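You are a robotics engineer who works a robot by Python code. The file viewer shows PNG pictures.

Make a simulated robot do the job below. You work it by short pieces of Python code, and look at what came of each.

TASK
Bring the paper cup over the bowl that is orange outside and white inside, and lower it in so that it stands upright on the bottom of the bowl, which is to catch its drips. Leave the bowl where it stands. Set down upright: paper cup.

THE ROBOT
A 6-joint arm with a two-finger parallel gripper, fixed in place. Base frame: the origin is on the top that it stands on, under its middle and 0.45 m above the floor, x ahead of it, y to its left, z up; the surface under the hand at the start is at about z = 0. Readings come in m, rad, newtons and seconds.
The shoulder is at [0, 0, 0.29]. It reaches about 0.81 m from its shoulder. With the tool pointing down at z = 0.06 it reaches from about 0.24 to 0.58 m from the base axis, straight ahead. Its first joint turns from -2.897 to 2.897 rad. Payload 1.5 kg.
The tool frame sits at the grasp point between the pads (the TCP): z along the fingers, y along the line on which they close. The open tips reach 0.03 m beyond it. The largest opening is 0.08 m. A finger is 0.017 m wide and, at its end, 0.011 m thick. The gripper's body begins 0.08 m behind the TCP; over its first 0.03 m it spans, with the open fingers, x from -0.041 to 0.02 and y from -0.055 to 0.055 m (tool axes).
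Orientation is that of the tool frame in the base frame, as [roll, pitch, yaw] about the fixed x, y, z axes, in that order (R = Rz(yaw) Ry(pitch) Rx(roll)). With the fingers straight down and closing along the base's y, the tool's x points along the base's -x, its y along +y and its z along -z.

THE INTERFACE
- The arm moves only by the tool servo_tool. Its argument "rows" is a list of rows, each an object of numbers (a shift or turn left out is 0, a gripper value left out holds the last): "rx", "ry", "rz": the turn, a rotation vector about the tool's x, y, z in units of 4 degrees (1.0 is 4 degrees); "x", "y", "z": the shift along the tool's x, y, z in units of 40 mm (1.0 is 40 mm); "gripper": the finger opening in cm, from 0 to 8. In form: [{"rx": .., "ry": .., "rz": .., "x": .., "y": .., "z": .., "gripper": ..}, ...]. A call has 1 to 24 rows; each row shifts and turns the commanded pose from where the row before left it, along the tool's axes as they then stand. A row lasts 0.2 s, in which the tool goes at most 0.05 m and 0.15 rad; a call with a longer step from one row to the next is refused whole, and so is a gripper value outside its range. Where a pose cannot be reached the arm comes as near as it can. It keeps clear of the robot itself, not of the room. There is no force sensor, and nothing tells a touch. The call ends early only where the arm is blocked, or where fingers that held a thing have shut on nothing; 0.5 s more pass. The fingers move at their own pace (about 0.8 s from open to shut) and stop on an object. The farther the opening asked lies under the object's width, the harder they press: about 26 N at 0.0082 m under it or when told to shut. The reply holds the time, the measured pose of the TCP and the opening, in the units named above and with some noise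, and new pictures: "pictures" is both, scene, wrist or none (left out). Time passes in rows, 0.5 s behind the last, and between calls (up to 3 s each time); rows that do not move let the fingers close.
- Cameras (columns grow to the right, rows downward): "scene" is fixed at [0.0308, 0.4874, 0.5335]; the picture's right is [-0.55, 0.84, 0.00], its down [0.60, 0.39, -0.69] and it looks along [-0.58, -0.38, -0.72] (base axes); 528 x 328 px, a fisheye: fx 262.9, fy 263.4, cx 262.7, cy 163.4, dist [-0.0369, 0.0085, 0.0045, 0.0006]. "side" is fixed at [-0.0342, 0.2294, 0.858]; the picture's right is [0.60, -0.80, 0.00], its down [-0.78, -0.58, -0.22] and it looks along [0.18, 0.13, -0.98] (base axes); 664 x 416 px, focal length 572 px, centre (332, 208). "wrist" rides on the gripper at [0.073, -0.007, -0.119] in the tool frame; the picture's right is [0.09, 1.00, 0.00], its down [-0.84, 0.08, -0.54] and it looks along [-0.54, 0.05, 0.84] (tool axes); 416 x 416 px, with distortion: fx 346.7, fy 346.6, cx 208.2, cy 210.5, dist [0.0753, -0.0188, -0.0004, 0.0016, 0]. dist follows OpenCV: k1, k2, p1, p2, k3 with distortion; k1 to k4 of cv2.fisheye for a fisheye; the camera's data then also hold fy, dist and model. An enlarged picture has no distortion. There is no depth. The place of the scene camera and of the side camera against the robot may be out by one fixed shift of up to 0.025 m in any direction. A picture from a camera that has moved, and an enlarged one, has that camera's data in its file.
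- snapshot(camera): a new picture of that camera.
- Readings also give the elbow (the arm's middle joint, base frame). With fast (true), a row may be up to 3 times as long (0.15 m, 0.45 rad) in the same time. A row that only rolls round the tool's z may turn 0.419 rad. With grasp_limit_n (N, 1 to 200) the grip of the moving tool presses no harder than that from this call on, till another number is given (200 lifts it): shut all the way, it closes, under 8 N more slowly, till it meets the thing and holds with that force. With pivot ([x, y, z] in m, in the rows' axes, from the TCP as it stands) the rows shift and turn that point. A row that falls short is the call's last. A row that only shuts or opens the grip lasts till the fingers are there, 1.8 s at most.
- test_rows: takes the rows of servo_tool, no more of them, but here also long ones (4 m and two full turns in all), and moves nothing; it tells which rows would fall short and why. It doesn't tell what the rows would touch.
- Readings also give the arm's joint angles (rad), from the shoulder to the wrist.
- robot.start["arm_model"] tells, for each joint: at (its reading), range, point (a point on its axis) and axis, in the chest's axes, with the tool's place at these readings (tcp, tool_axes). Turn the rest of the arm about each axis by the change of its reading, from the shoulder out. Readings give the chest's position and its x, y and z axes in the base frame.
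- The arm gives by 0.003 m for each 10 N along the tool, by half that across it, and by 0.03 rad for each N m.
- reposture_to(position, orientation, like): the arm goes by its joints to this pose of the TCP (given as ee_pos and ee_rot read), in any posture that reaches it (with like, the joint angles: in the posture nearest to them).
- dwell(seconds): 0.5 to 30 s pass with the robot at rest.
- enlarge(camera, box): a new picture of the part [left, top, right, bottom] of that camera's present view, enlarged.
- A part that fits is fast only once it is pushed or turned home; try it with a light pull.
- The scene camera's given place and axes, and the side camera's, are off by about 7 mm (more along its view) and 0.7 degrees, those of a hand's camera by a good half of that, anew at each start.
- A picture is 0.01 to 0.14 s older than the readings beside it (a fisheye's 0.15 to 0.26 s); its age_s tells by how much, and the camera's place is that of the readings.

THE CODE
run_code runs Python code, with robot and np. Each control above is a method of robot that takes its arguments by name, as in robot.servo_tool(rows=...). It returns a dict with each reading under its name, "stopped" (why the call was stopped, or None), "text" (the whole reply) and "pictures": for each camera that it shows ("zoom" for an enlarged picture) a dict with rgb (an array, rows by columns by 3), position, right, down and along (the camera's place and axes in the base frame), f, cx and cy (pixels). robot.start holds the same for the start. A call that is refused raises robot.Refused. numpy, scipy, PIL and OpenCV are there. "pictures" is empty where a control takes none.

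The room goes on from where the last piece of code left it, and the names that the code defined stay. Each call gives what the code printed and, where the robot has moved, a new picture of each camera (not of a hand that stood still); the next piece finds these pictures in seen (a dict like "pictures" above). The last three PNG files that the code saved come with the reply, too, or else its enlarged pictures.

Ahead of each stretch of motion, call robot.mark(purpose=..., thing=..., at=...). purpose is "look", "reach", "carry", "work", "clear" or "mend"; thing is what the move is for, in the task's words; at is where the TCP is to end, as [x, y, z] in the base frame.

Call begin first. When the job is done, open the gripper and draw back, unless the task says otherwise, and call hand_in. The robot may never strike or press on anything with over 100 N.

Request:
begin()

```text
The code runs in /workdir/runs/start0.
time_s: 0.0
ee_pos: [0.2725, 0.2945, 0.1995]
ee_rot: [-3.141, 0.001, 3.14]
finger_gap: 0.0799
joint angles: [-0.826, 0.417, 0.0, 1.726, -0.321, 1.171, 0.504]
elbow: [0.0995, 0.1077, 0.5519]
chest position: [-0.0004, 0.001, 0.2904]
chest axes: [[1.0, 0.0, 0.0], [0.0, 1.0, 0.0], [0.0, 0.0, 1.0]]
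at 0 s; pictures: scene, wrist, side
```

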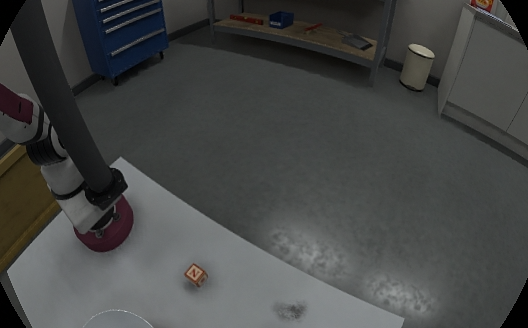

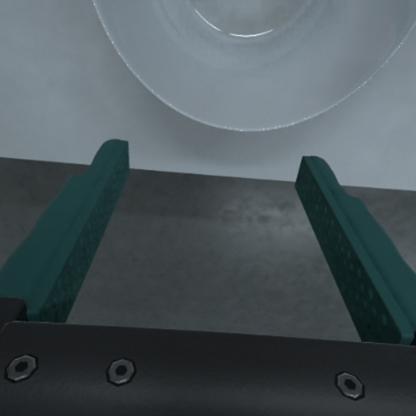

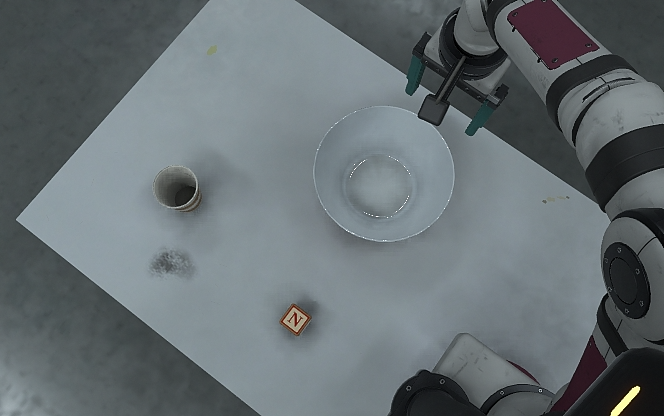

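```python
import numpy as np, cv2
from PIL import Image
s=robot.start
for k,v in s.items():
    if k!='pictures': print(k, v)
for k,p in s['pictures'].items():
    print(k,{a:b for a,b in p.items() if a!='rgb'})
z=robot.enlarge(camera='side',box=[290,85,480,265])
print(z['text'])
Image.fromarray(z['pictures']['zoom']['rgb']).save('a.png')
z2=robot.enlarge(camera='side',box=[135,150,225,230])
Image.fromarray(z2['pictures']['zoom']['rgb']).save('b.png')
z3=robot.enlarge(camera='scene',box=[20,190,240,328])
Image.fromarray(z3['pictures']['zoom']['rgb']).save('c.png')
for q in (z,z2,z3): print({a:b for a,b in q['pictures']['zoom'].items() if a!='rgb'}, q['pictures']['zoom']['rgb'].shape)
```

```text
stopped None
text time_s: 0.0
ee_pos: [0.2725, 0.2945, 0.1995]
ee_rot: [-3.141, 0.001, 3.14]
finger_gap: 0.0799
joint angles: [-0.826, 0.417, 0.0, 1.726, -0.321, 1.171, 0.504]
elbow: [0.0995, 0.1077, 0.5519]
chest position: [-0.0004, 0.001, 0.2904]
chest axes: [[1.0, 0.0, 0.0], [0.0, 1.0, 0.0], [0.0, 0.0, 1.0]]
time_s 0.0
ee_pos [0.2725, 0.2945, 0.1995]
ee_rot [-3.141, 0.001, 3.14]
finger_gap 0.0799
joint angles [-0.826, 0.417, 0.0, 1.726, -0.321, 1.171, 0.504]
elbow [0.0995, 0.1077, 0.5519]
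chest position [-0.0004, 0.001, 0.2904]
chest axes [[1.0, 0.0, 0.0], [0.0, 1.0, 0.0], [0.0, 0.0, 1.0]]
arm_model {'at': [-0.82519, 0.41713, 0.0, 1.72578, -0.32044, 1.17181, 0.50457], 'range': [[-2.86234, 2.86234], [-1.46608, 2.05949], [0.0, 0.0], [0.03491, 2.56563], [-2.86234, 2.86234], [-2.86234, 2.86234], [-3.00197, 3.00197]], 'point': [[0.0, 0.0, -0.1], [0.0, 0.0, 0.0], [0.0247, 0.0268, 0.0823], [0.1011, 0.1094, 0.2622], [0.1632, 0.1767, 0.2389], [0.2718, 0.2943, 0.1358], [0.2718, 0.2943, 0.0658]], 'axis': [[0.0, 0.0, -1.0], [-0.7347, 0.6784, 0.0], [0.0, 0.0, 0.0], [-0.7347, 0.6784, 0.0], [0.5704, 0.6177, -0.5415], [-0.4187, 0.758, -0.5001], [0.0, 0.0, -1.0]], 'slides': [False, False, False, False, False, False, False], 'tcp': [0.2718, 0.2943, -0.0892], 'tool_axes': [[-1.0, -0.0001, 0.0], [-0.0001, 1.0, 0.0], [0.0, 0.0, -1.0]]}
scene {'position': array([0.0308, 0.4874, 0.5335]), 'right': array([-0.5467,  0.8374,  0.    ]), 'down': array([ 0.605 ,  0.3949, -0.6914]), 'along': array([-0.579 , -0.378 , -0.7225]), 'f': 262.9, 'cx': 262.7, 'cy': 163.4, 'fy': 263.4, 'dist': array([-0.0369,  0.0085,  0.0045,  0.0006]), 'model': 'fisheye', 'age_s': 0.172}
wrist {'position': array([0.197 , 0.287 , 0.3196]), 'right': array([-9.230e-02,  9.957e-01,  1.000e-04]), 'down': array([0.8371, 0.0775, 0.5416]), 'along': array([ 0.5393,  0.0501, -0.8407]), 'f': 346.7, 'cx': 208.2, 'cy': 210.5, 'fy': 346.6, 'dist': array([ 0.0753, -0.0188, -0.0004,  0.0016,  0.    ]), 'model': 'radial', 'age_s': 0.042}
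side {'position': array([-0.0342,  0.2294,  0.858 ]), 'right': array([ 0.5986, -0.801 ,  0.    ]), 'down': array([-0.7815, -0.584 , -0.2194]), 'along': array([ 0.1758,  0.1313, -0.9756]), 'f': 571.5, 'cx': 332.0, 'cy': 208.0, 'age_s': 0.031}
2.31 times; it has an f, cx and cy of its own
{'position': array([-0.0342,  0.2294,  0.858 ]), 'right': array([ 0.5986, -0.801 ,  0.    ]), 'down': array([-0.7815, -0.584 , -0.2194]), 'along': array([ 0.1758,  0.1313, -0.9756]), 'f': 1320.7, 'cx': 209.5, 'cy': 284.3, 'age_s': 0.031} (416, 664, 3)
{'position': array([-0.0342,  0.2294,  0.858 ]), 'right': array([ 0.5986, -0.801 ,  0.    ]), 'down': array([-0.7815, -0.584 , -0.2194]), 'along': array([ 0.1758,  0.1313, -0.9756]), 'f': 2971.7, 'cx': 1122.4, 'cy': 301.6, 'age_s': 0.031} (416, 664, 3)
{'position': array([0.0308, 0.4874, 0.5335]), 'right': array([-0.5467,  0.8374,  0.    ]), 'down': array([ 0.605 ,  0.3949, -0.6914]), 'along': array([-0.579 , -0.378 , -0.7225]), 'f': 256.6, 'cx': 550.2, 'cy': -22.5, 'age_s': 0.172} (528, 528, 3)
at 0 s; pictures: a.png, b.png, c.png
```

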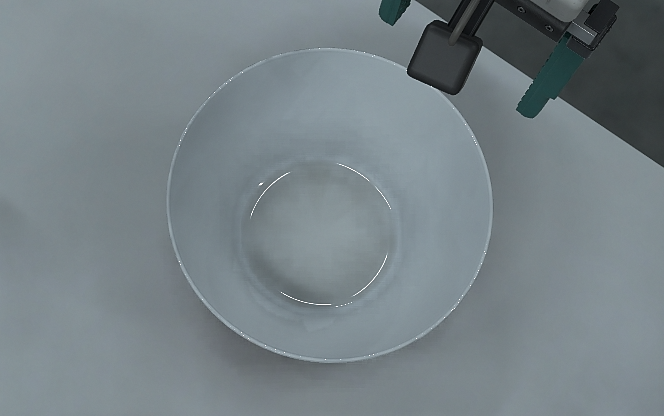

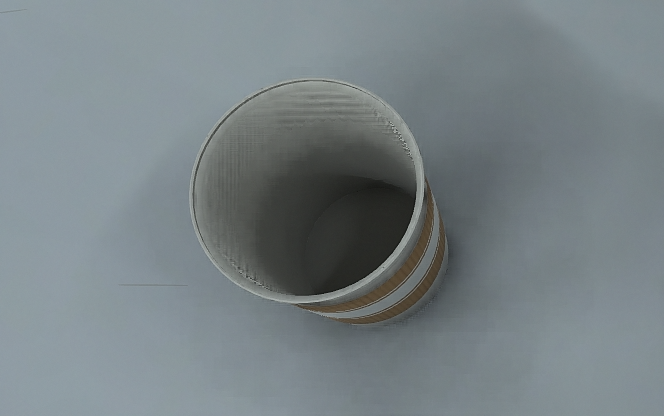

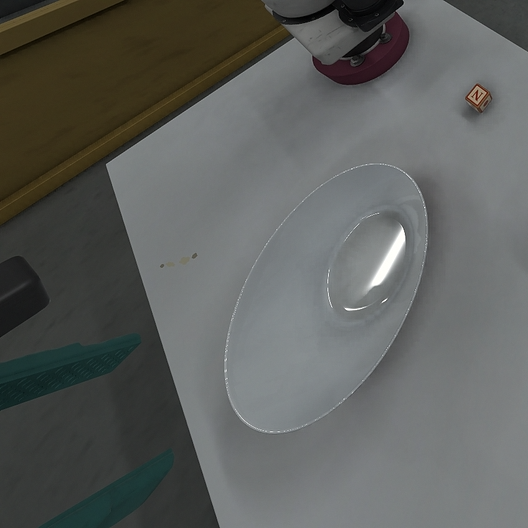

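```python
def ray(p,u,v):
    u=np.atleast_1d(np.asarray(u,float));v=np.atleast_1d(np.asarray(v,float))
    K=np.array([[p['f'],0,p['cx']],[0,p.get('fy',p['f']),p['cy']],[0,0,1.]])
    pts=np.stack([u,v],-1).reshape(-1,1,2)
    m=p.get('model')
    if m=='fisheye': n=cv2.fisheye.undistortPoints(pts,K,np.array(p['dist'],float)).reshape(-1,2)
    elif m=='radial': n=cv2.undistortPoints(pts,K,np.array(p['dist'],float)).reshape(-1,2)
    else: n=np.stack([(u-p['cx'])/p['f'],(v-p['cy'])/p['f']],-1)
    d=n[:,:1]*p['right']+n[:,1:]*p['down']+p['along']
    return d/np.linalg.norm(d,axis=1,keepdims=True)
def onz(p,u,v,z):
    d=ray(p,u,v);o=np.array(p['position'])
    return o+d*((z-o[2])/d[:,2:3])
def proj(p,X):
    X=np.atleast_2d(X)-p['position']
    c=np.stack([X@p['right'],X@p['down'],X@p['along']],-1)
    K=np.array([[p['f'],0,p['cx']],[0,p.get('fy',p['f']),p['cy']],[0,0,1.]])
    m=p.get('model')
    if m=='fisheye': return cv2.fisheye.projectPoints(c.reshape(-1,1,3),np.zeros(3),np.zeros(3),K,np.array(p['dist'],float))[0].reshape(-1,2)
    if m=='radial': return cv2.projectPoints(c,np.zeros(3),np.zeros(3),K,np.array(p['dist'],float))[0].reshape(-1,2)
    return np.stack([c[:,0]/c[:,2]*p['f']+p['cx'],c[:,1]/c[:,2]*p['f']+p['cy']],-1)
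P=s['pictures']
print('table side',onz(P['side'],[17,210,296,600,260],[219,0,0,205,415],0))
print('table scene',onz(P['scene'],[121,405,7],[157,318,270],0))
print('block',onz(P['side'],295,319,0.03),onz(P['scene'],195,273,0.03))
print('stain',onz(P['side'],171,263,0.0),onz(P['scene'],290,311,0.0))
for k in P: Image.fromarray(P[k]['rgb']).resize((P[k]['rgb'].shape[1]*2,P[k]['rgb'].shape[0]*2),Image.LANCZOS).save(k+'.png')
```

```text
table side [[-1.82344712e-01  7.21136395e-01  0.00000000e+00]
 [ 2.84235500e-01  7.22545246e-01  1.11022302e-16]
 [ 3.70517497e-01  6.07089384e-01  1.11022302e-16]
 [ 3.71366884e-01  1.69741395e-02  0.00000000e+00]
 [-1.82756349e-01  2.46222086e-01  0.00000000e+00]]
table scene [[-0.16966908 -0.19194783  0.        ]
 [-0.18096904  0.71198571  0.        ]
 [ 0.37931091 -0.18582632  0.        ]]
block [[-0.04618796  0.28610405  0.03      ]] [[-0.04071736  0.27682697  0.03      ]]
stain [[-0.09277457  0.48829456  0.        ]] [[-0.08700959  0.47527172  0.        ]]
at 0 s; pictures: scene.png, wrist.png, side.png
```

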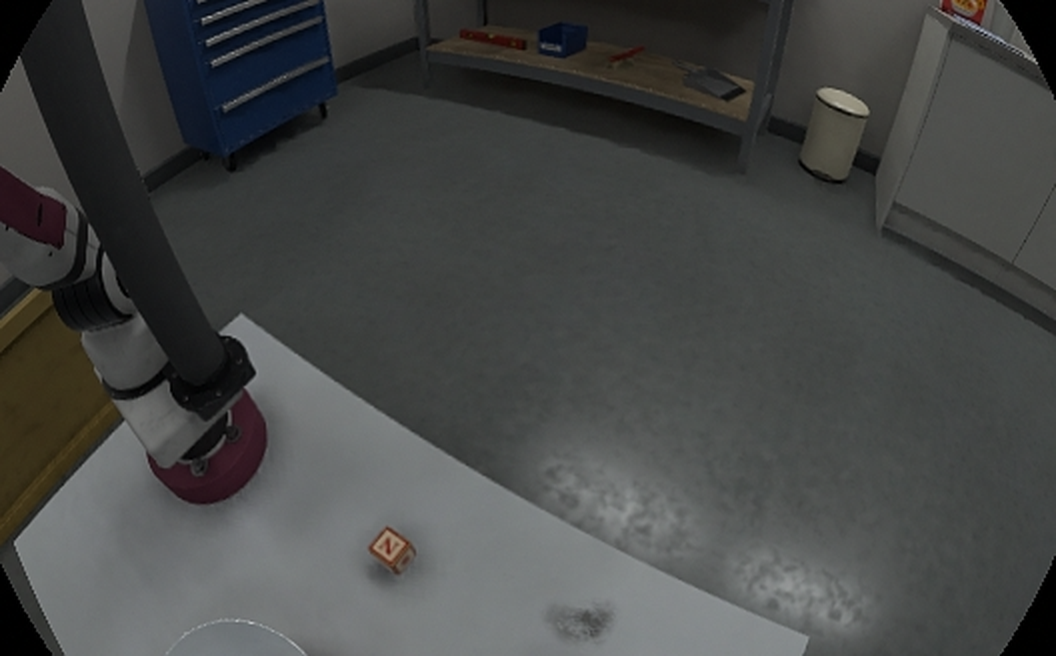

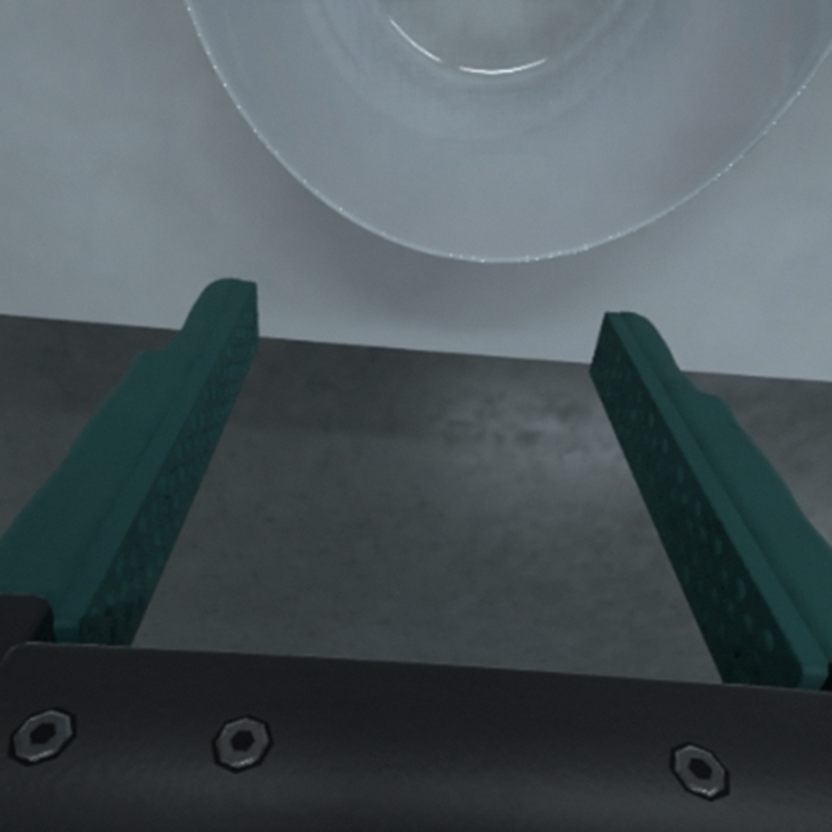

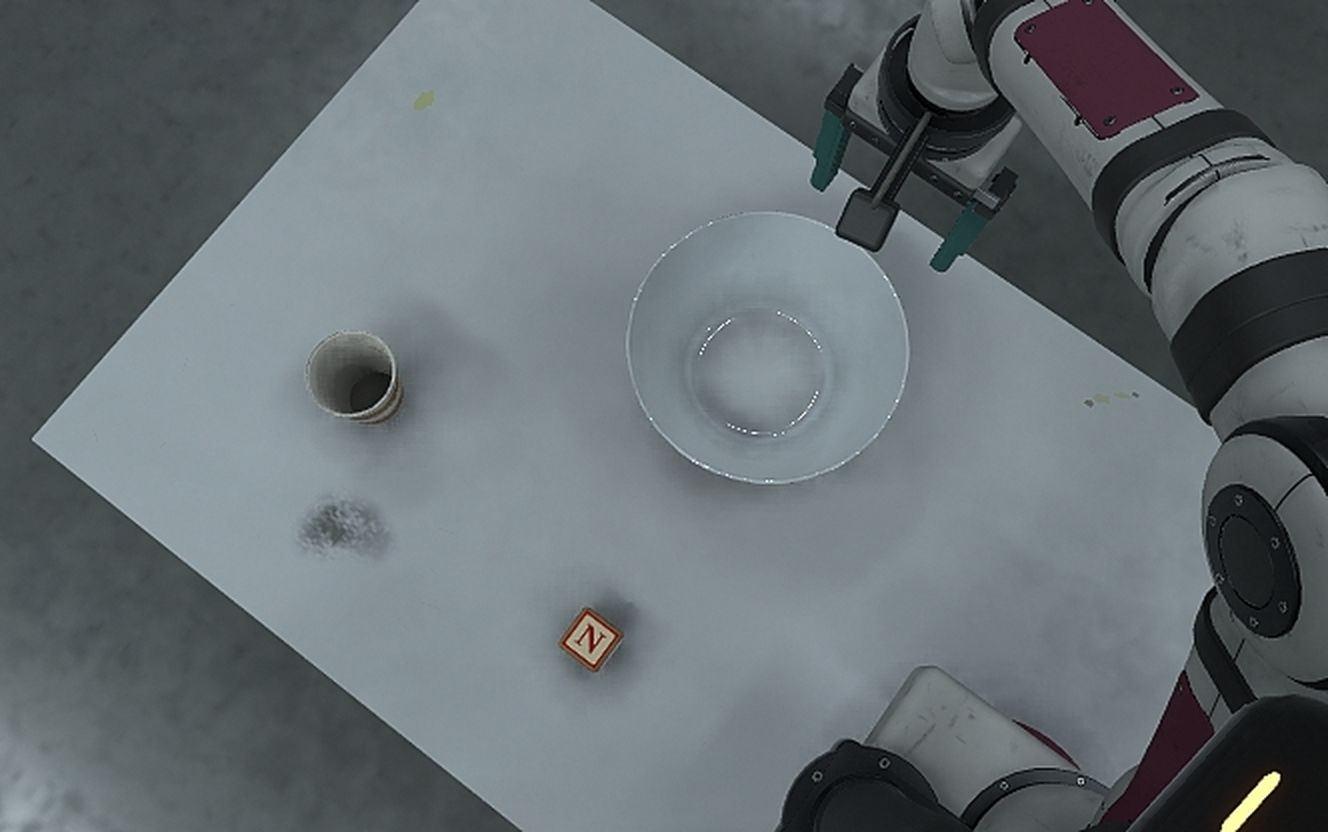

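```python
def tri(ps,uvs):
    A=np.zeros((3,3));b=np.zeros(3);L=[]
    for p,(u,v) in zip(ps,uvs):
        d=ray(p,u,v)[0];M=np.eye(3)-np.outer(d,d);A+=M;b+=M@p['position'];L.append((M,p['position']))
    X=np.linalg.solve(A,b)
    return X,[np.linalg.norm(M@(X-o)) for M,o in L]
for uv in [(105,188),(80,140),(50,70),(25,0)]:
    d=ray(P['scene'],*uv)[0]
    print(uv,d,[ (P['scene']['position']+d*t).round(3) for t in (0.3,0.4,0.5,0.6)])
print(proj(P['scene'],np.array([[0,0,0],[0,0,.19],[0,0,.29],[.1,.108,.55]])))
print(proj(P['side'],np.array([[0,0,0],[0,0,.19],[0,0,.29],[.1,.108,.55]])))
z4=robot.enlarge(camera='scene',box=[0,60,200,270])
Image.fromarray(z4['pictures']['zoom']['rgb']).save('a.png')
z5=robot.enlarge(camera='side',box=[364,230,664,416])
Image.fromarray(z5['pictures']['zoom']['rgb']).save('b.png')
```

```text
(105, 188) [-0.10775409 -0.75093018 -0.65153121] [array([-0.002,  0.262,  0.338]), array([-0.012,  0.187,  0.273]), array([-0.023,  0.112,  0.208]), array([-0.034,  0.037,  0.143])]
(80, 140) [-0.13421284 -0.86149259 -0.48971158] [array([-0.009,  0.229,  0.387]), array([-0.023,  0.143,  0.338]), array([-0.036,  0.057,  0.289]), array([-0.05 , -0.029,  0.24 ])]
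(50, 70) [-0.15609213 -0.96071029 -0.2295016 ] [array([-0.016,  0.199,  0.465]), array([-0.032,  0.103,  0.442]), array([-0.047,  0.007,  0.419]), array([-0.063, -0.089,  0.396])]
(25, 0) [-0.15359122 -0.98737499  0.03873463] [array([-0.015,  0.191,  0.545]), array([-0.031,  0.092,  0.549]), array([-0.046, -0.006,  0.553]), array([-0.061, -0.105,  0.557])]
[[112.78307975 223.95274491]
 [ 77.7506553  175.89560078]
 [ 56.15149799 140.7907614 ]
 [-66.64781139  52.616548  ]]
[[475.56553581 415.72453981]
 [517.96862909 439.11725452]
 [552.19876478 458.00115512]
 [661.34426798 270.30932042]]
at 0 s; pictures: a.png, b.png
```

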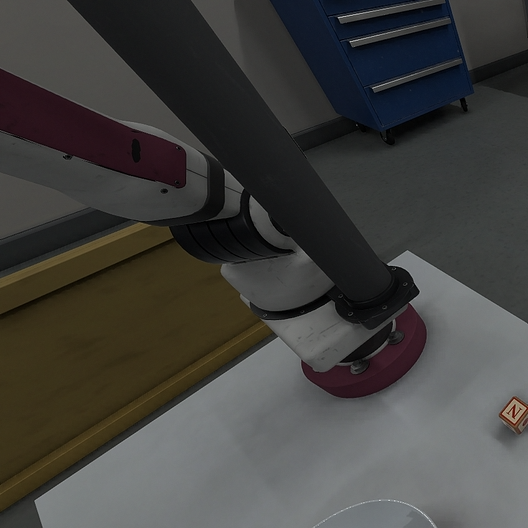

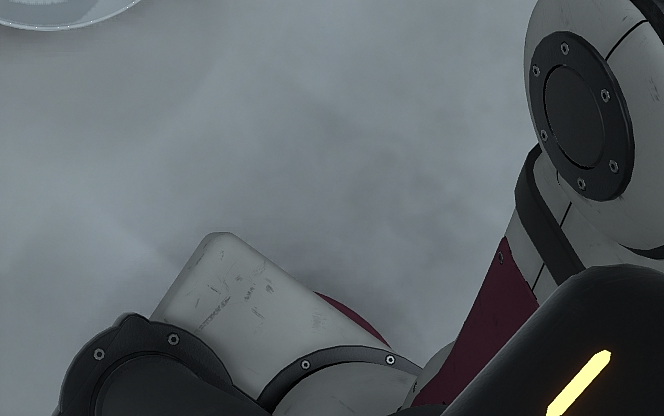

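```python
from scipy.spatial.transform import Rotation as Rot, Slerp
def pose(r): return np.array(r['ee_pos'],float), Rot.from_euler('xyz',r['ee_rot']).as_matrix()
def mkrows(p0,R0,poses,grips=None):
    rows=[];p,R=p0.copy(),R0.copy()
    for i,(q,Q) in enumerate(poses):
        d=R.T@(q-p)/0.04; rv=np.degrees(Rot.from_matrix(R.T@Q).as_rotvec())/4
        row=dict(x=float(d[0]),y=float(d[1]),z=float(d[2]),rx=float(rv[0]),ry=float(rv[1]),rz=float(rv[2]))
        if grips is not None and grips[i] is not None: row['gripper']=float(grips[i])
        rows.append(row);p,R=np.array(q,float),Q
    return rows
def toolR(az,tilt,flip=False):
    # fingers point down, leaning by tilt toward azimuth az; camera (tool x) on the near/under side unless flip
    a=np.radians(az);t=np.radians(tilt);h=np.array([np.cos(a),np.sin(a),0])
    z=h*np.sin(t)+np.array([0,0,-1])*np.cos(t); y=np.array([-np.sin(a),np.cos(a),0])
    if flip:y=-y
    return np.stack([np.cross(y,z),y,z],1)
p0,R0=pose(s)
for az,tilt,flip in [(0,0,0),(45,0,0),(90,0,0)]:
    Q=toolR(az,tilt,flip)
    r=robot.test_rows(rows=mkrows(p0,R0,[(np.array([0.0,0.515,0.2]),Q),(np.array([0.0,0.515,0.08]),Q)]))
    print(az,tilt,flip,r)
```

```text
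0 0 0 {'stopped': None, 'text': "would fall short: row 1, 2 (row 1: the arm would meet the robot's body; short by 0.077 m and 0.0 rad; no clear posture reaches the last pose from here; it does with the tool turned by [0.0, 0.524, 0.0] rad about the base axes)", 'would fall short': "row 1, 2 (row 1: the arm would meet the robot's body; short by 0.077 m and 0.0 rad; no clear posture reaches the last pose from here; it does with the tool turned by [0.0, 0.524, 0.0] rad about the base axes)", 'pictures': {}}
45 0 0 {'stopped': None, 'text': "would fall short: row 1, 2 (row 1: the arm would meet the robot's body; short by 0.077 m and 0.175 rad; no clear posture reaches the last pose from here; it does with the tool turned by [0.0, 0.524, 0.0] rad about the base axes)", 'would fall short': "row 1, 2 (row 1: the arm would meet the robot's body; short by 0.077 m and 0.175 rad; no clear posture reaches the last pose from here; it does with the tool turned by [0.0, 0.524, 0.0] rad about the base axes)", 'pictures': {}}
90 0 0 {'stopped': None, 'text': "would fall short: row 1, 2 (row 1: the arm would meet the robot's body; short by 0.077 m and 0.332 rad; no clear posture reaches the last pose from here; it does with the tool turned by [0.0, 0.524, 0.0] rad about the base axes)", 'would fall short': "row 1, 2 (row 1: the arm would meet the robot's body; short by 0.077 m and 0.332 rad; no clear posture reaches the last pose from here; it does with the tool turned by [0.0, 0.524, 0.0] rad about the base axes)", 'pictures': {}}
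at 0 s; pictures: scene, wrist, side
```

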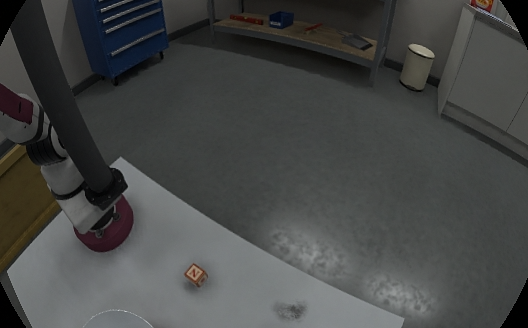

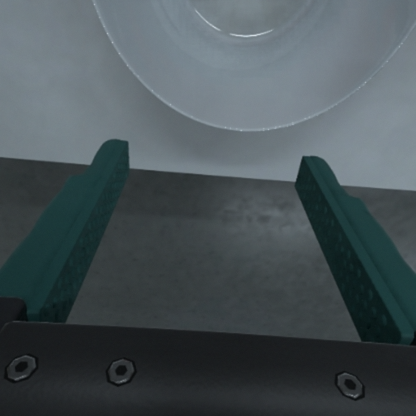

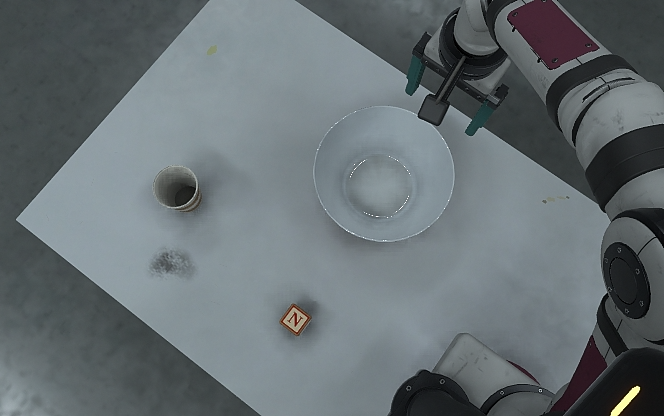

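```python
from scipy.optimize import least_squares
from scipy.ndimage import map_coordinates, gaussian_filter
zb=z['pictures']['zoom']; zc=z2['pictures']['zoom']; zs=z3['pictures']['zoom']; W0=P['wrist']
def big(p,name,k=2,box=None):
    im=Image.fromarray(p['rgb'] if isinstance(p,dict) else p)
    if box: im=im.crop(box)
    im.resize((im.width*k,im.height*k),Image.LANCZOS).save(name)
def fitcirc(p,uv,zz):
    uv=np.array(uv,float);X=onz(p,uv[:,0],uv[:,1],zz)[:,:2]
    r=least_squares(lambda c:np.linalg.norm(X-c[:2],axis=1)-c[2],[*X.mean(0),.05])
    return r.x.round(4),np.abs(r.fun).max().round(4)
bowl_side=[(167,200),(330,48),(493,208),(330,362),(215,94),(213,313),(447,313)]
bowl_wr=np.array([(186,0),(255,133),(342,212),(430,254),(500,263),(585,249),(720,178),(805,90)])/2-0.25
bowl_sc=np.array([(168,652),(195,626),(232,619),(270,628),(303,653)])/2-0.25
for zz in (0.05,0.06,0.07,0.08,0.09,0.1,0.11):
    print(zz,fitcirc(zb,bowl_side,zz),fitcirc(W0,bowl_wr,zz),fitcirc(P['scene'],bowl_sc,zz))
big(zc,'a.png',2)
g=robot.enlarge(camera='side',box=[390,20,520,150])['pictures']['zoom']
big(g,'b.png',2)
print({a:b for a,b in g.items() if a!='rgb'})
tips=np.array([p0+R0@np.array([sx*0.0085,sy*0.04,0.03]) for sy in(1,-1) for sx in (1,-1)])
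print(proj(g,tips)*2, proj(W0,tips)*2)
print(onz(W0,[0,415],[157,190],0))
```

```text
0.05 (array([0.2006, 0.3095, 0.1033]), np.float64(0.0011)) (array([0.1793, 0.3196, 0.1124]), np.float64(0.0006)) (array([0.2064, 0.28  , 0.1019]), np.float64(0.001))
0.06 (array([0.1977, 0.3085, 0.1021]), np.float64(0.0011)) (array([0.1799, 0.3184, 0.1082]), np.float64(0.0005)) (array([0.2028, 0.2843, 0.0998]), np.float64(0.001))
0.07 (array([0.1948, 0.3075, 0.1008]), np.float64(0.0011)) (array([0.1806, 0.3172, 0.1041]), np.float64(0.0005)) (array([0.1992, 0.2886, 0.0977]), np.float64(0.001))
0.08 (array([0.1919, 0.3066, 0.0995]), np.float64(0.0011)) (array([0.1812, 0.316 , 0.0999]), np.float64(0.0005)) (array([0.1955, 0.2929, 0.0956]), np.float64(0.001))
0.09 (array([0.189 , 0.3056, 0.0982]), np.float64(0.0011)) (array([0.1819, 0.3148, 0.0957]), np.float64(0.0005)) (array([0.1919, 0.2972, 0.0935]), np.float64(0.001))
0.1 (array([0.1861, 0.3046, 0.0969]), np.float64(0.001)) (array([0.1825, 0.3136, 0.0916]), np.float64(0.0005)) (array([0.1883, 0.3015, 0.0914]), np.float64(0.0009))
0.11 (array([0.1832, 0.3036, 0.0957]), np.float64(0.001)) (array([0.1832, 0.3124, 0.0874]), np.float64(0.0004)) (array([0.1846, 0.3058, 0.0893]), np.float64(0.0009))
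{'position': array([-0.0342,  0.2294,  0.858 ]), 'right': array([ 0.5986, -0.801 ,  0.    ]), 'down': array([-0.7815, -0.584 , -0.2194]), 'along': array([ 0.1758,  0.1313, -0.9756]), 'f': 1828.7, 'cx': -61.6, 'cy': 601.6, 'age_s': 0.031}
[[344.53436822 492.3656926 ]
 [392.9988326  429.69386793]
 [673.14655461 717.39277144]
 [720.97699158 652.8991367 ]] [[590.53576818 330.06287702]
 [574.62388216 392.03935767]
 [249.10800649 300.55984326]
 [251.8564516  365.61850861]]
[[0.35894504 0.09766521 0.        ]
 [0.35737909 0.51586949 0.        ]]
at 0 s; pictures: a.png, b.png
```

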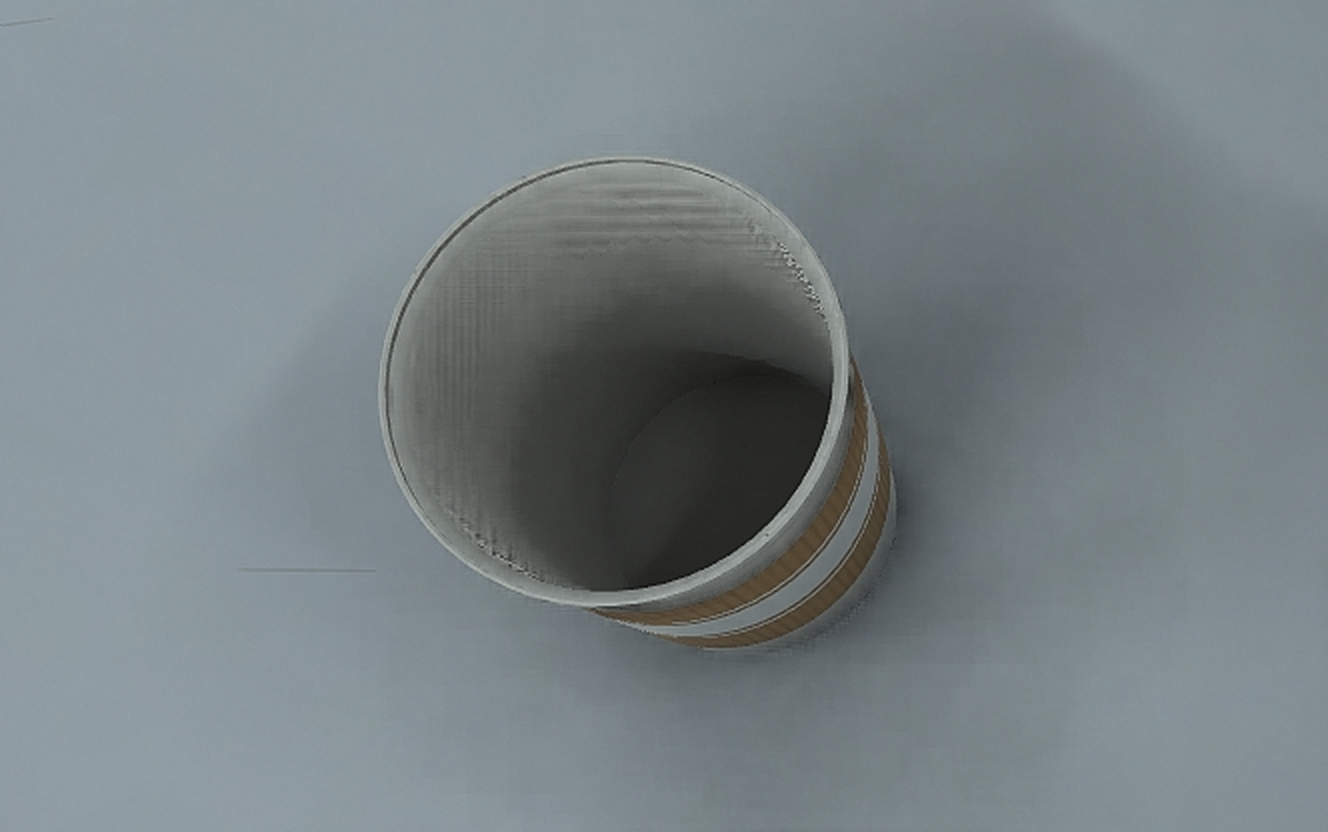

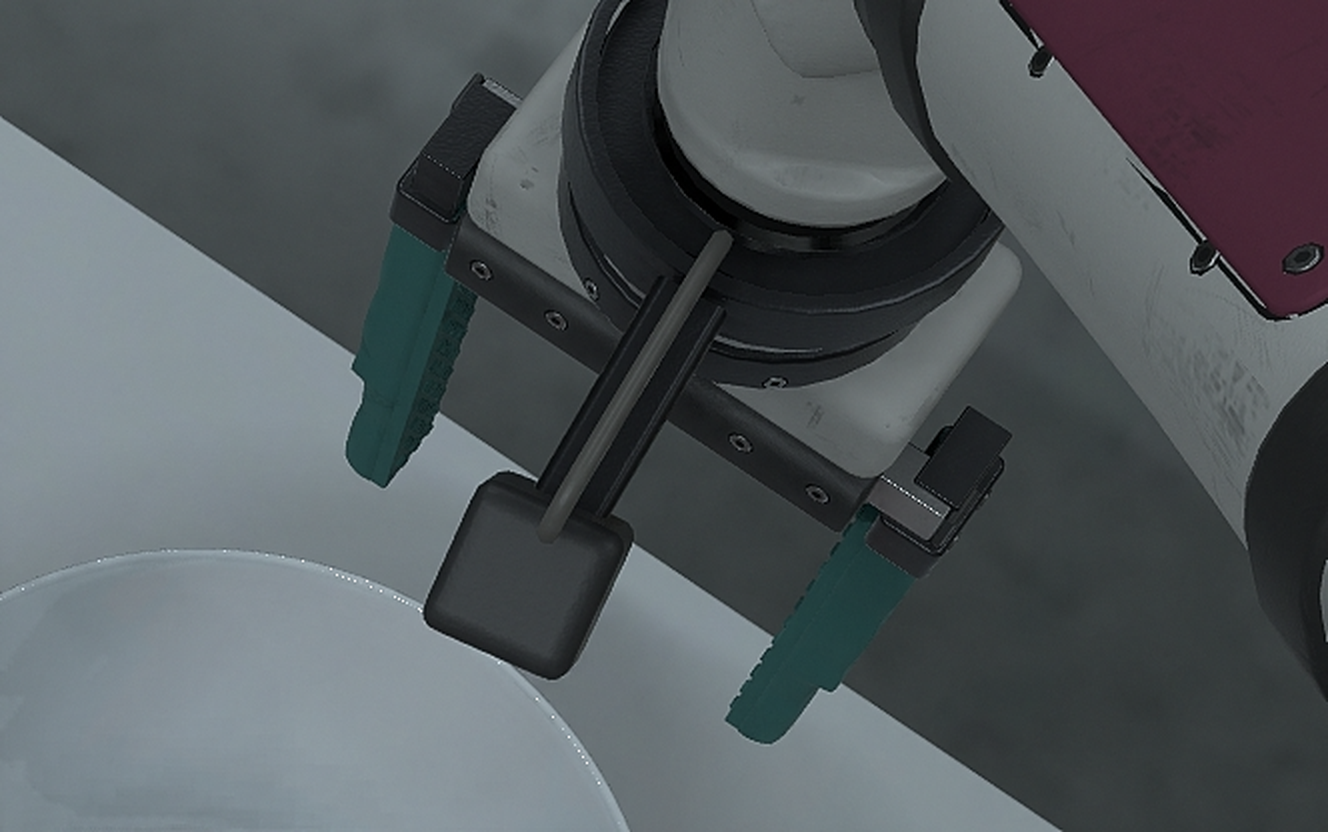

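```python
rim=np.array([(379,390),(625,156),(849,360),(600,606),(450,225),(780,211),(430,530),(775,540)])/2-0.25
base=np.array([(897,510),(884,570),(850,612),(800,640),(750,650)])/2-0.25
inb=np.array([(611,495),(630,438),(680,392),(740,376),(790,379),(618,560)])/2-0.25
for zz in (0.07,0.08,0.09,0.1,0.11,0.12): print(zz,fitcirc(zc,rim,zz))
print('base',fitcirc(zc,base,0.0),'inner',fitcirc(zc,inb,0.005))
bot=[(251,215),(289,172),(339,164),(390,208),(387,255),(354,296),(325,305),(282,293)]
print('bowl bottom',fitcirc(zb,bot,0.008))
am=s['arm_model'];CH=np.array([0,0,0.29])
def fk(q,links=False):
    T=np.eye(4);pts=[]
    for i in range(7):
        a=np.array(am['axis'][i]);pt=np.array(am['point'][i])
        pts.append((T@np.r_[pt,1])[:3]+CH)
        if np.linalg.norm(a)<.5: continue
        R=Rot.from_rotvec(a/np.linalg.norm(a)*(q[i]-am['at'][i])).as_matrix()
        M=np.eye(4);M[:3,:3]=R;M[:3,3]=pt-R@pt;T=T@M
    p=(T@np.r_[am['tcp'],1])[:3]+CH;R=T[:3,:3]@np.array(am['tool_axes']).T
    return (p,R,np.array(pts)) if links else (p,R)
idx=[0,1,3,4,5,6];lo=np.array(am['range'])[idx,0];hi=np.array(am['range'])[idx,1]
def ik(p,R,q0):
    def full(x):
        q=np.zeros(7);q[idx]=x;return q
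    def f(x):
        a,B=fk(full(x));return np.r_[a-p,0.2*Rot.from_matrix(B@R.T).as_rotvec()]
    r=least_squares(f,np.clip(np.array(q0)[idx],lo+1e-4,hi-1e-4),bounds=(lo,hi))
    return full(r.x),np.linalg.norm(r.fun)
q0=np.array(s['joint angles'])
for x in (0.12,0.1,0.08,0.07,0.06,0.04):
    T=np.array([x,0.52,0.1]);Q=toolR(0,0)
    print(x,ik(T,Q,q0)[0].round(2),robot.test_rows(rows=mkrows(p0,R0,[(T,Q)]))['text'][:120])
```

```text
0.07 (array([-0.0007,  0.5334,  0.0321]), np.float64(0.0004))
0.08 (array([-0.0011,  0.5296,  0.0317]), np.float64(0.0004))
0.09 (array([-0.0016,  0.5257,  0.0313]), np.float64(0.0003))
0.1 (array([-0.002 ,  0.5218,  0.0309]), np.float64(0.0003))
0.11 (array([-0.0024,  0.518 ,  0.0305]), np.float64(0.0003))
0.12 (array([-0.0028,  0.5141,  0.0301]), np.float64(0.0003))
base (array([-0.0008,  0.5295,  0.0203]), np.float64(0.0002)) inner (array([-0.0012,  0.5309,  0.0198]), np.float64(0.0003))
bowl bottom (array([0.1916, 0.3055, 0.0483]), np.float64(0.0021))
0.12 [-1.34  1.01  0.    1.03 -0.36  1.3   0.98] every row is in reach
0.1 [-1.38  0.99  0.    1.06 -0.36  1.28  1.02] every row is in reach
0.08 [-1.42  0.98  0.    1.09 -0.35  1.26  1.07] every row is in reach
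0.07 [-1.44  0.97  0.    1.1  -0.35  1.26  1.09] every row is in reach
0.06 [-1.46  0.97  0.    1.11 -0.35  1.25  1.11] would fall short: row 1 (row 1: the arm would meet the robot's body; short by 0.01 m and 0.0 rad; no clear posture reach
0.04 [-1.49  0.96  0.    1.13 -0.34  1.24  1.15] would fall short: row 1 (row 1: the arm would meet the robot's body; short by 0.035 m and 0.0 rad; no clear posture reac
at 0 s; pictures: scene, wrist, side
```

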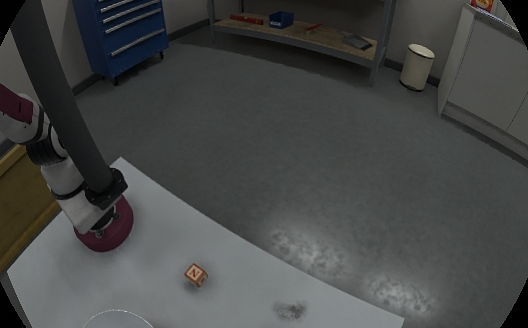

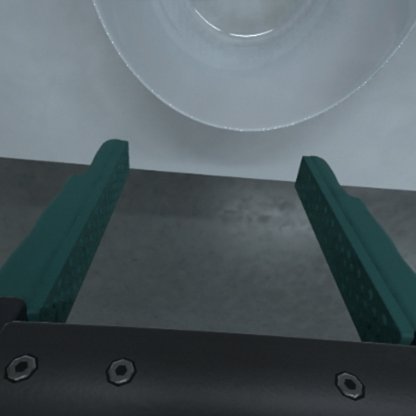

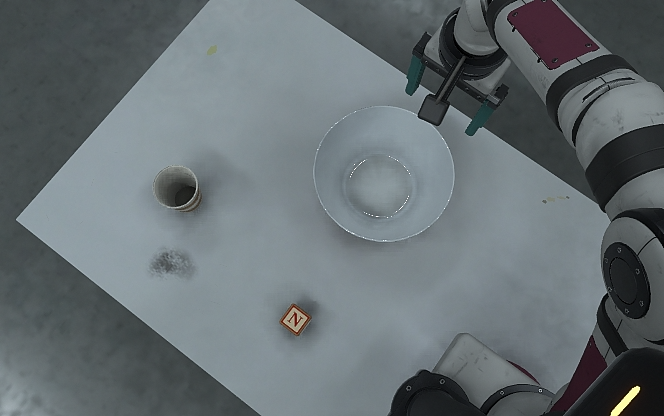

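```python
RG=Rot.from_rotvec([0,np.radians(27),0]).as_matrix()@toolR(0,0)
cup=np.array([-0.009,0.538,0.079]);bowl=np.array([0.183,0.315,0.0])
G=cup+RG[:,2]*0.008;PRE=G-RG[:,2]*0.085
B=G+np.r_[bowl[:2]-cup[:2],0.006]
pl=[PRE,G,G+[0,0,0.04],G+[0.03,-0.03,0.12],B+[0,0,0.11],B,B-RG[:,2]*0.14]
print(robot.test_rows(rows=mkrows(p0,R0,[(a,RG) for a in pl]))['text'])
q=q0
for a in pl:
    q,e=ik(a,RG,q);print(a.round(3),q.round(2),round(e,4))
def bez(C,n):
    C=np.array(C,float);from math import comb
    t=np.linspace(0,1,600);m=len(C)-1
    X=sum(comb(m,i)*((1-t)**(m-i)*t**i)[:,None]*C[i] for i in range(m+1))
    L=np.r_[0,np.cumsum(np.linalg.norm(np.diff(X,axis=0),axis=1))]
    u=np.arange(1,n+1)/n;u=3*u**2-2*u**3
    return np.stack([np.interp(u*L[-1],L,X[:,k]) for k in range(3)],1),u
def path(C,Ra,Rb,n):
    X,u=bez(C,n);S=Slerp([0,1],Rot.from_matrix([Ra,Rb]))
    return [(X[i],S(min(1,u[i])).as_matrix()) for i in range(n)]
ps=path([p0,PRE-RG[:,2]*0.07,PRE],R0,RG,14)
rows=mkrows(p0,R0,ps)
print(max(np.linalg.norm([r['x'],r['y'],r['z']])*.04 for r in rows),robot.test_rows(rows=rows)['text'])
```

```text
every row is in reach
[0.026 0.538 0.148] [-1.34  1.07  0.    0.82 -0.04  1.67  0.72] 0.0
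[-0.013  0.538  0.072] [-1.41  1.16  0.    0.93  0.1   1.41  0.78] 0.0
[-0.013  0.538  0.112] [-1.41  1.08  0.    0.93  0.06  1.49  0.79] 0.0
[0.017 0.508 0.192] [-1.34  0.87  0.    1.05 -0.02  1.63  0.72] 0.0
[0.179 0.315 0.188] [-0.84  0.54  0.    1.67 -0.08  1.52  0.23] 0.0
[0.179 0.315 0.078] [-0.84  0.77  0.    1.73  0.09  1.19  0.23] 0.0
[0.243 0.315 0.203] [-0.74  0.66  0.    1.41 -0.22  1.73  0.11] 0.0
0.03850212761506055 every row is in reach
at 0 s; pictures: scene, wrist, side
```

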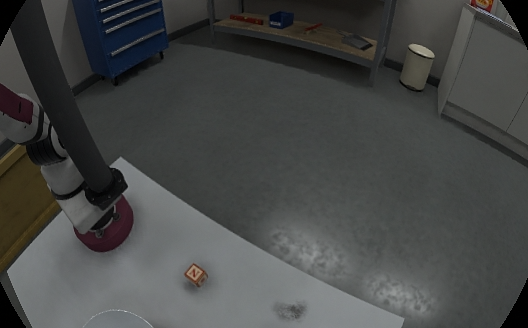

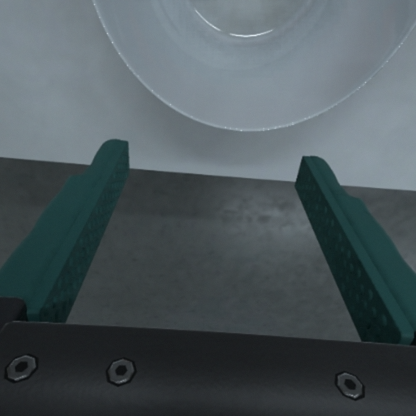

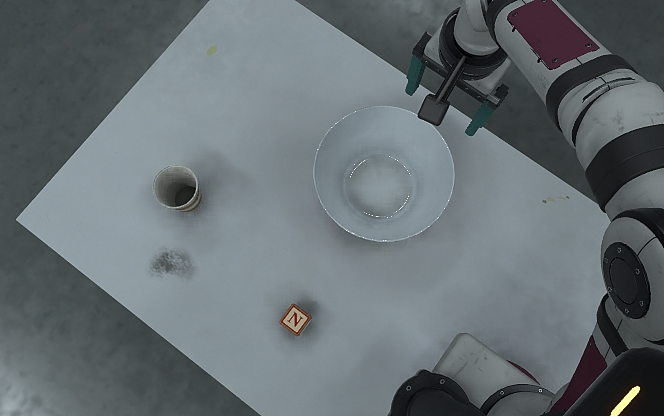

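```python
RG=Rot.from_rotvec([0,np.radians(30),0]).as_matrix()@toolR(0,0)
G=cup+RG[:,2]*0.008;PRE=G-RG[:,2]*0.08
ps=path([p0,PRE-RG[:,2]*0.07,PRE],R0,RG,13)
rows=mkrows(p0,R0,ps)
t=robot.test_rows(rows=rows)['text'];print(t)
if t.startswith('every'):
    robot.mark(purpose='reach',thing='paper cup',at=G.round(4).tolist())
    r1=robot.servo_tool(rows=rows,pictures='both');print(r1['text'],PRE,Rot.from_matrix(RG).as_euler('xyz'))
    cmd=(PRE.copy(),RG.copy())
```

```text
every row is in reach
time_s: 3.0
ee_pos: [0.025, 0.5392, 0.1437]
ee_rot: [-3.139, -0.522, -3.138]
finger_gap: 0.0799
joint angles: [-1.321, 1.103, 0.0, 0.789, -0.009, 1.7, 0.675]
elbow: [0.0687, 0.2722, 0.3975]
joints allow a turn about the tool's z of: [2.269, -3.665]
chest position: [-0.0004, 0.001, 0.2904]
chest axes: [[1.0, 0.0, 0.0], [0.0, 1.0, 0.0], [0.0, 0.0, 1.0]] [0.027      0.538      0.14135383] [ 3.14159265 -0.52359878  3.14159265]
at 3 s; pictures: scene, wrist, side
```

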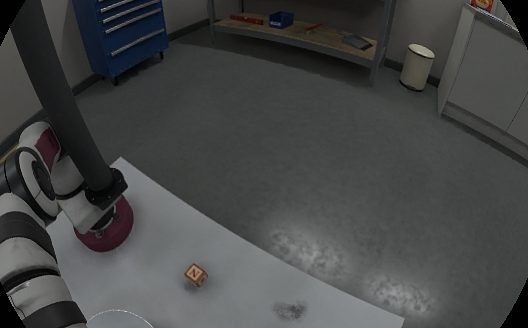

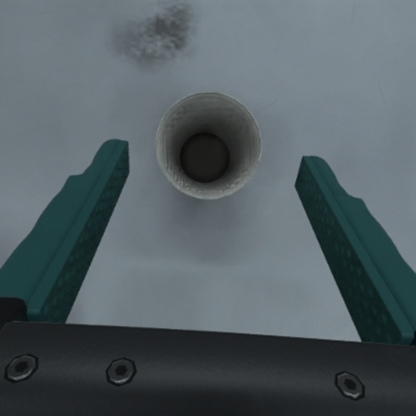

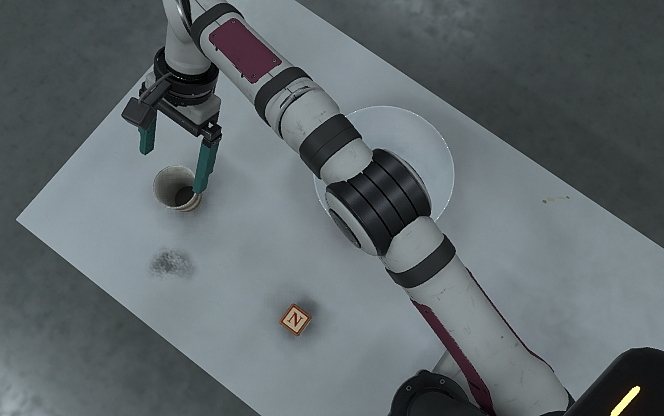

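```python
W1=seen['wrist'];print({a:b for a,b in W1.items() if a!='rgb'})
sn=robot.snapshot(camera='wrist');print(sn['text'])
w1=robot.enlarge(camera='wrist',box=[100,45,330,275])['pictures']['zoom'];print({a:b for a,b in w1.items() if a!='rgb'})
s1=robot.enlarge(camera='side',box=[110,110,250,220])['pictures']['zoom']
def circ(c,r,n=90):
    a=np.linspace(0,2*np.pi,n,endpoint=False);return np.array(c)+r*np.stack([np.cos(a),np.sin(a),0*a],1)
def over(p,name,sets,k=2):
    im=np.array(Image.fromarray(p['rgb']).resize((p['rgb'].shape[1]*k,p['rgb'].shape[0]*k),Image.LANCZOS))
    cols=[(255,0,0),(0,255,0),(255,255,0),(0,128,255),(255,0,255)]
    for X,c in zip(sets,cols):
        for u,v in (proj(p,X)+.5)*k-.5: cv2.circle(im,(int(round(u)),int(round(v))),1,c,-1)
    Image.fromarray(im).save(name)
p1,R1=pose(r1)
tips=np.array([p1+R1@np.array([sx*0.0085,sy*0.04,zz]) for sy in(1,-1) for sx in (1,-1) for zz in (0.03,0.02,0.01,0,-0.01,-0.02)])
over(w1,'a.png',[circ(cup,.0317,40),circ([*cup[:2],0.004],.02,30),tips])
over(s1,'b.png',[circ(cup,.0317,40),circ([*cup[:2],0.004],.02,30),tips])
```

```text
{'position': array([0.0205, 0.5311, 0.2835]), 'right': array([-0.0844,  0.9955,  0.0442]), 'down': array([0.9952, 0.0819, 0.0541]), 'along': array([ 0.0503,  0.0485, -0.9975]), 'f': 346.7, 'cx': 208.2, 'cy': 210.5, 'fy': 346.6, 'dist': array([ 0.0753, -0.0188, -0.0004,  0.0016,  0.    ]), 'model': 'radial', 'age_s': 0.029}
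taken
{'position': array([0.0205, 0.5311, 0.2835]), 'right': array([-0.0844,  0.9955,  0.0442]), 'down': array([0.9952, 0.0819, 0.0541]), 'along': array([ 0.0503,  0.0485, -0.9975]), 'f': 633.2, 'cx': 196.1, 'cy': 297.9, 'age_s': 0.029}
at 3 s; pictures: a.png, b.png
```

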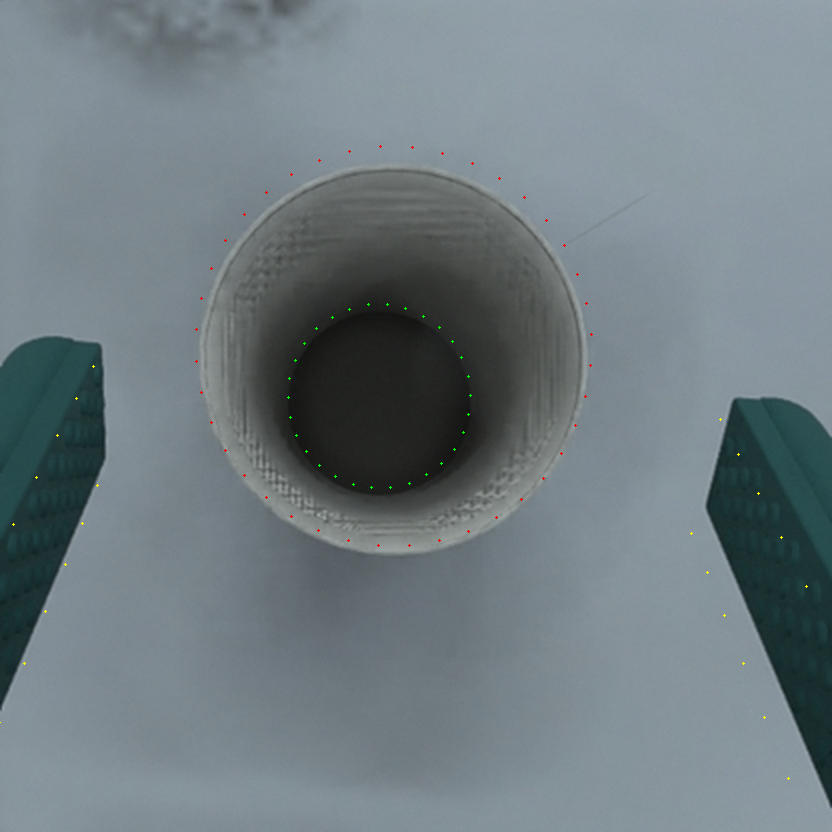

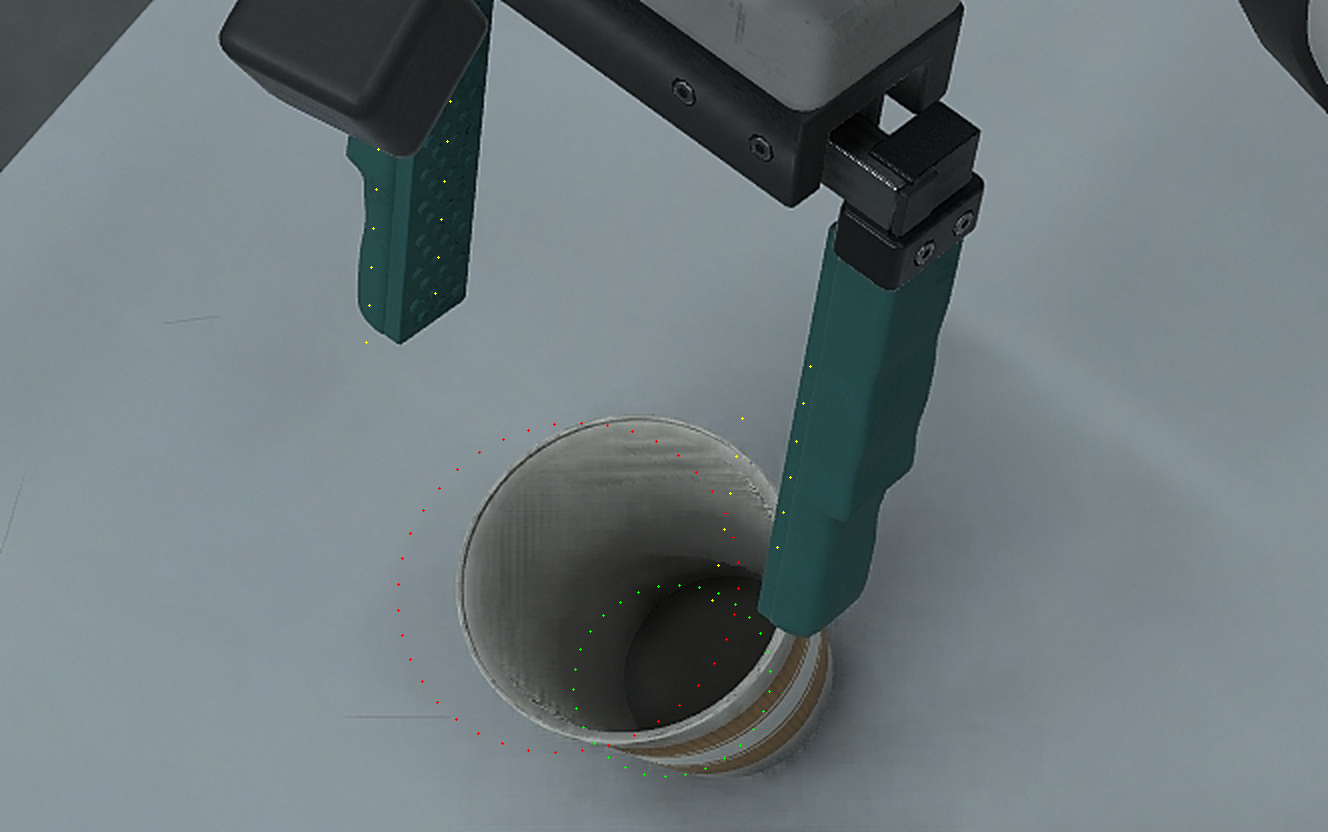

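```python
def adj(p,d,Rt=None):
    q=dict(p);t=d[:3];w=d[3:6]
    if Rt is not None: t=Rt@t;w=Rt@w
    R=Rot.from_rotvec(w).as_matrix();q['position']=p['position']+t
    for k in('right','down','along'):q[k]=R@p[k]
    return q
h2=lambda a:np.array(a,float)/2-0.25
def cres(p,uv,c,r):
    uv=np.array(uv,float);X=onz(p,uv[:,0],uv[:,1],c[2]);return np.linalg.norm(X[:,:2]-c[:2],axis=1)-r
def pres(p,uv,X):
    uv=np.array(uv,float);d=ray(p,uv[:,0],uv[:,1]);V=X-p['position'];return (V-d*(V*d).sum(1,keepdims=True)).ravel()
rim_w=h2([(200,360),(394,165),(587,358),(394,555),(256,223),(531,223)])
inb_w=h2([(289,402),(380,311),(471,402),(380,494)])
bot_w=h2([(392,20),(415,45),(440,61),(465,69),(495,72),(544,61)])
def F(x):
    ds,dw=x[:6],x[6:12];cx,cy,ch,cr,cb,ci,cz=x[12:19];bx,by,bh,br,bz,bb=x[19:25];gap,ex=x[25:27]
    T=lambda p,R,L:np.array([p+R@np.array([a*.0085,b*gap,.03]) for a,b in L])
    o=[ds[:3]/.015,ds[3:]/.01,dw[:3]/.003,dw[3:]/.006,[(gap-.04)/.0005,(cz-.003)/.003]]
    o+=[pres(adj(g,ds),h2([(385,487),(727,718)]),T(p0,R0,[(1,1),(1,-1)]))/.001]
    o+=[pres(adj(s1,ds),h2([(400,344),(465,297),(759,610)]),T(p1,R1,[(1,1),(-1,1),(1,-1)]))/.001]
    o+=[pres(adj(w1,dw,R1),h2([(101,344),(106,458),(734,398),(706,507)]),T(p1,R1,[(1,-1),(-1,-1),(1,1),(-1,1)]))/.0005]
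    o+=[cres(adj(zc,ds),rim,np.array([cx,cy,ch]),cr)/.0004,cres(adj(zc,ds),base,np.array([cx,cy,0]),cb)/.0006,cres(adj(zc,ds),inb,np.array([cx,cy,cz]),ci)/.0006]
    o+=[cres(adj(w1,dw,R1),rim_w,np.array([cx,cy,ch]),cr)/.0003,cres(adj(w1,dw,R1),inb_w,np.array([cx,cy,cz]),ci)/.0005]
    o+=[cres(adj(zb,ds),bowl_side,np.array([bx,by,bh]),br)/.0008,cres(adj(W0,dw,R0),bowl_wr,np.array([bx,by,bh]),br)/.0008]
    o+=[cres(adj(zb,ds),bot,np.array([bx,by,bz]),bb)/.002,cres(adj(W0,dw,R0),bot_w,np.array([bx,by,bz]),bb)/.002]
    o+=[(onz(adj(W0,dw,R0),[0,415],[157,190],0)[:,0]-ex)/.001,(onz(adj(g,ds),*h2([(0,115),(1030,829)]).T,0)[:,0]-ex)/.001]
    return np.concatenate(o)
x0=np.r_[np.zeros(12),-.004,.537,.079,.031,.02,.02,.003,.185,.314,.08,.098,.006,.047,.04,.36]
sol=least_squares(F,x0,x_scale=0.01);X=sol.x
sd=np.sqrt(np.diag(np.linalg.inv(sol.jac.T@sol.jac)))
np.set_printoptions(suppress=True,precision=4)
for a,b,n in((0,6,'side'),(6,12,'wrist'),(12,19,'cup'),(19,25,'bowl'),(25,27,'gap')):print(n,X[a:b],sd[a:b])
print(sol.cost,len(sol.fun))
```

```text
side [-0.0021  0.0078 -0.0076  0.0011  0.0005  0.0008] [0.0029 0.0043 0.0018 0.0053 0.0035 0.0027]
wrist [-0.0021 -0.0011 -0.0022  0.0001 -0.0017  0.002 ] [0.0008 0.0008 0.0011 0.0036 0.0036 0.0028]
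cup [-0.004   0.5371  0.0757  0.0316  0.0213  0.02    0.004 ] [0.0003 0.0004 0.0013 0.0002 0.0005 0.0003 0.0019]
bowl [0.1845 0.3139 0.0883 0.0973 0.0157 0.0477] [0.001  0.0006 0.0033 0.0006 0.0054 0.0006]
gap [0.0405 0.3619] [0.0003 0.0009]
16.619710353663763 103
at 3 s; pictures: none, as the robot has not moved
```

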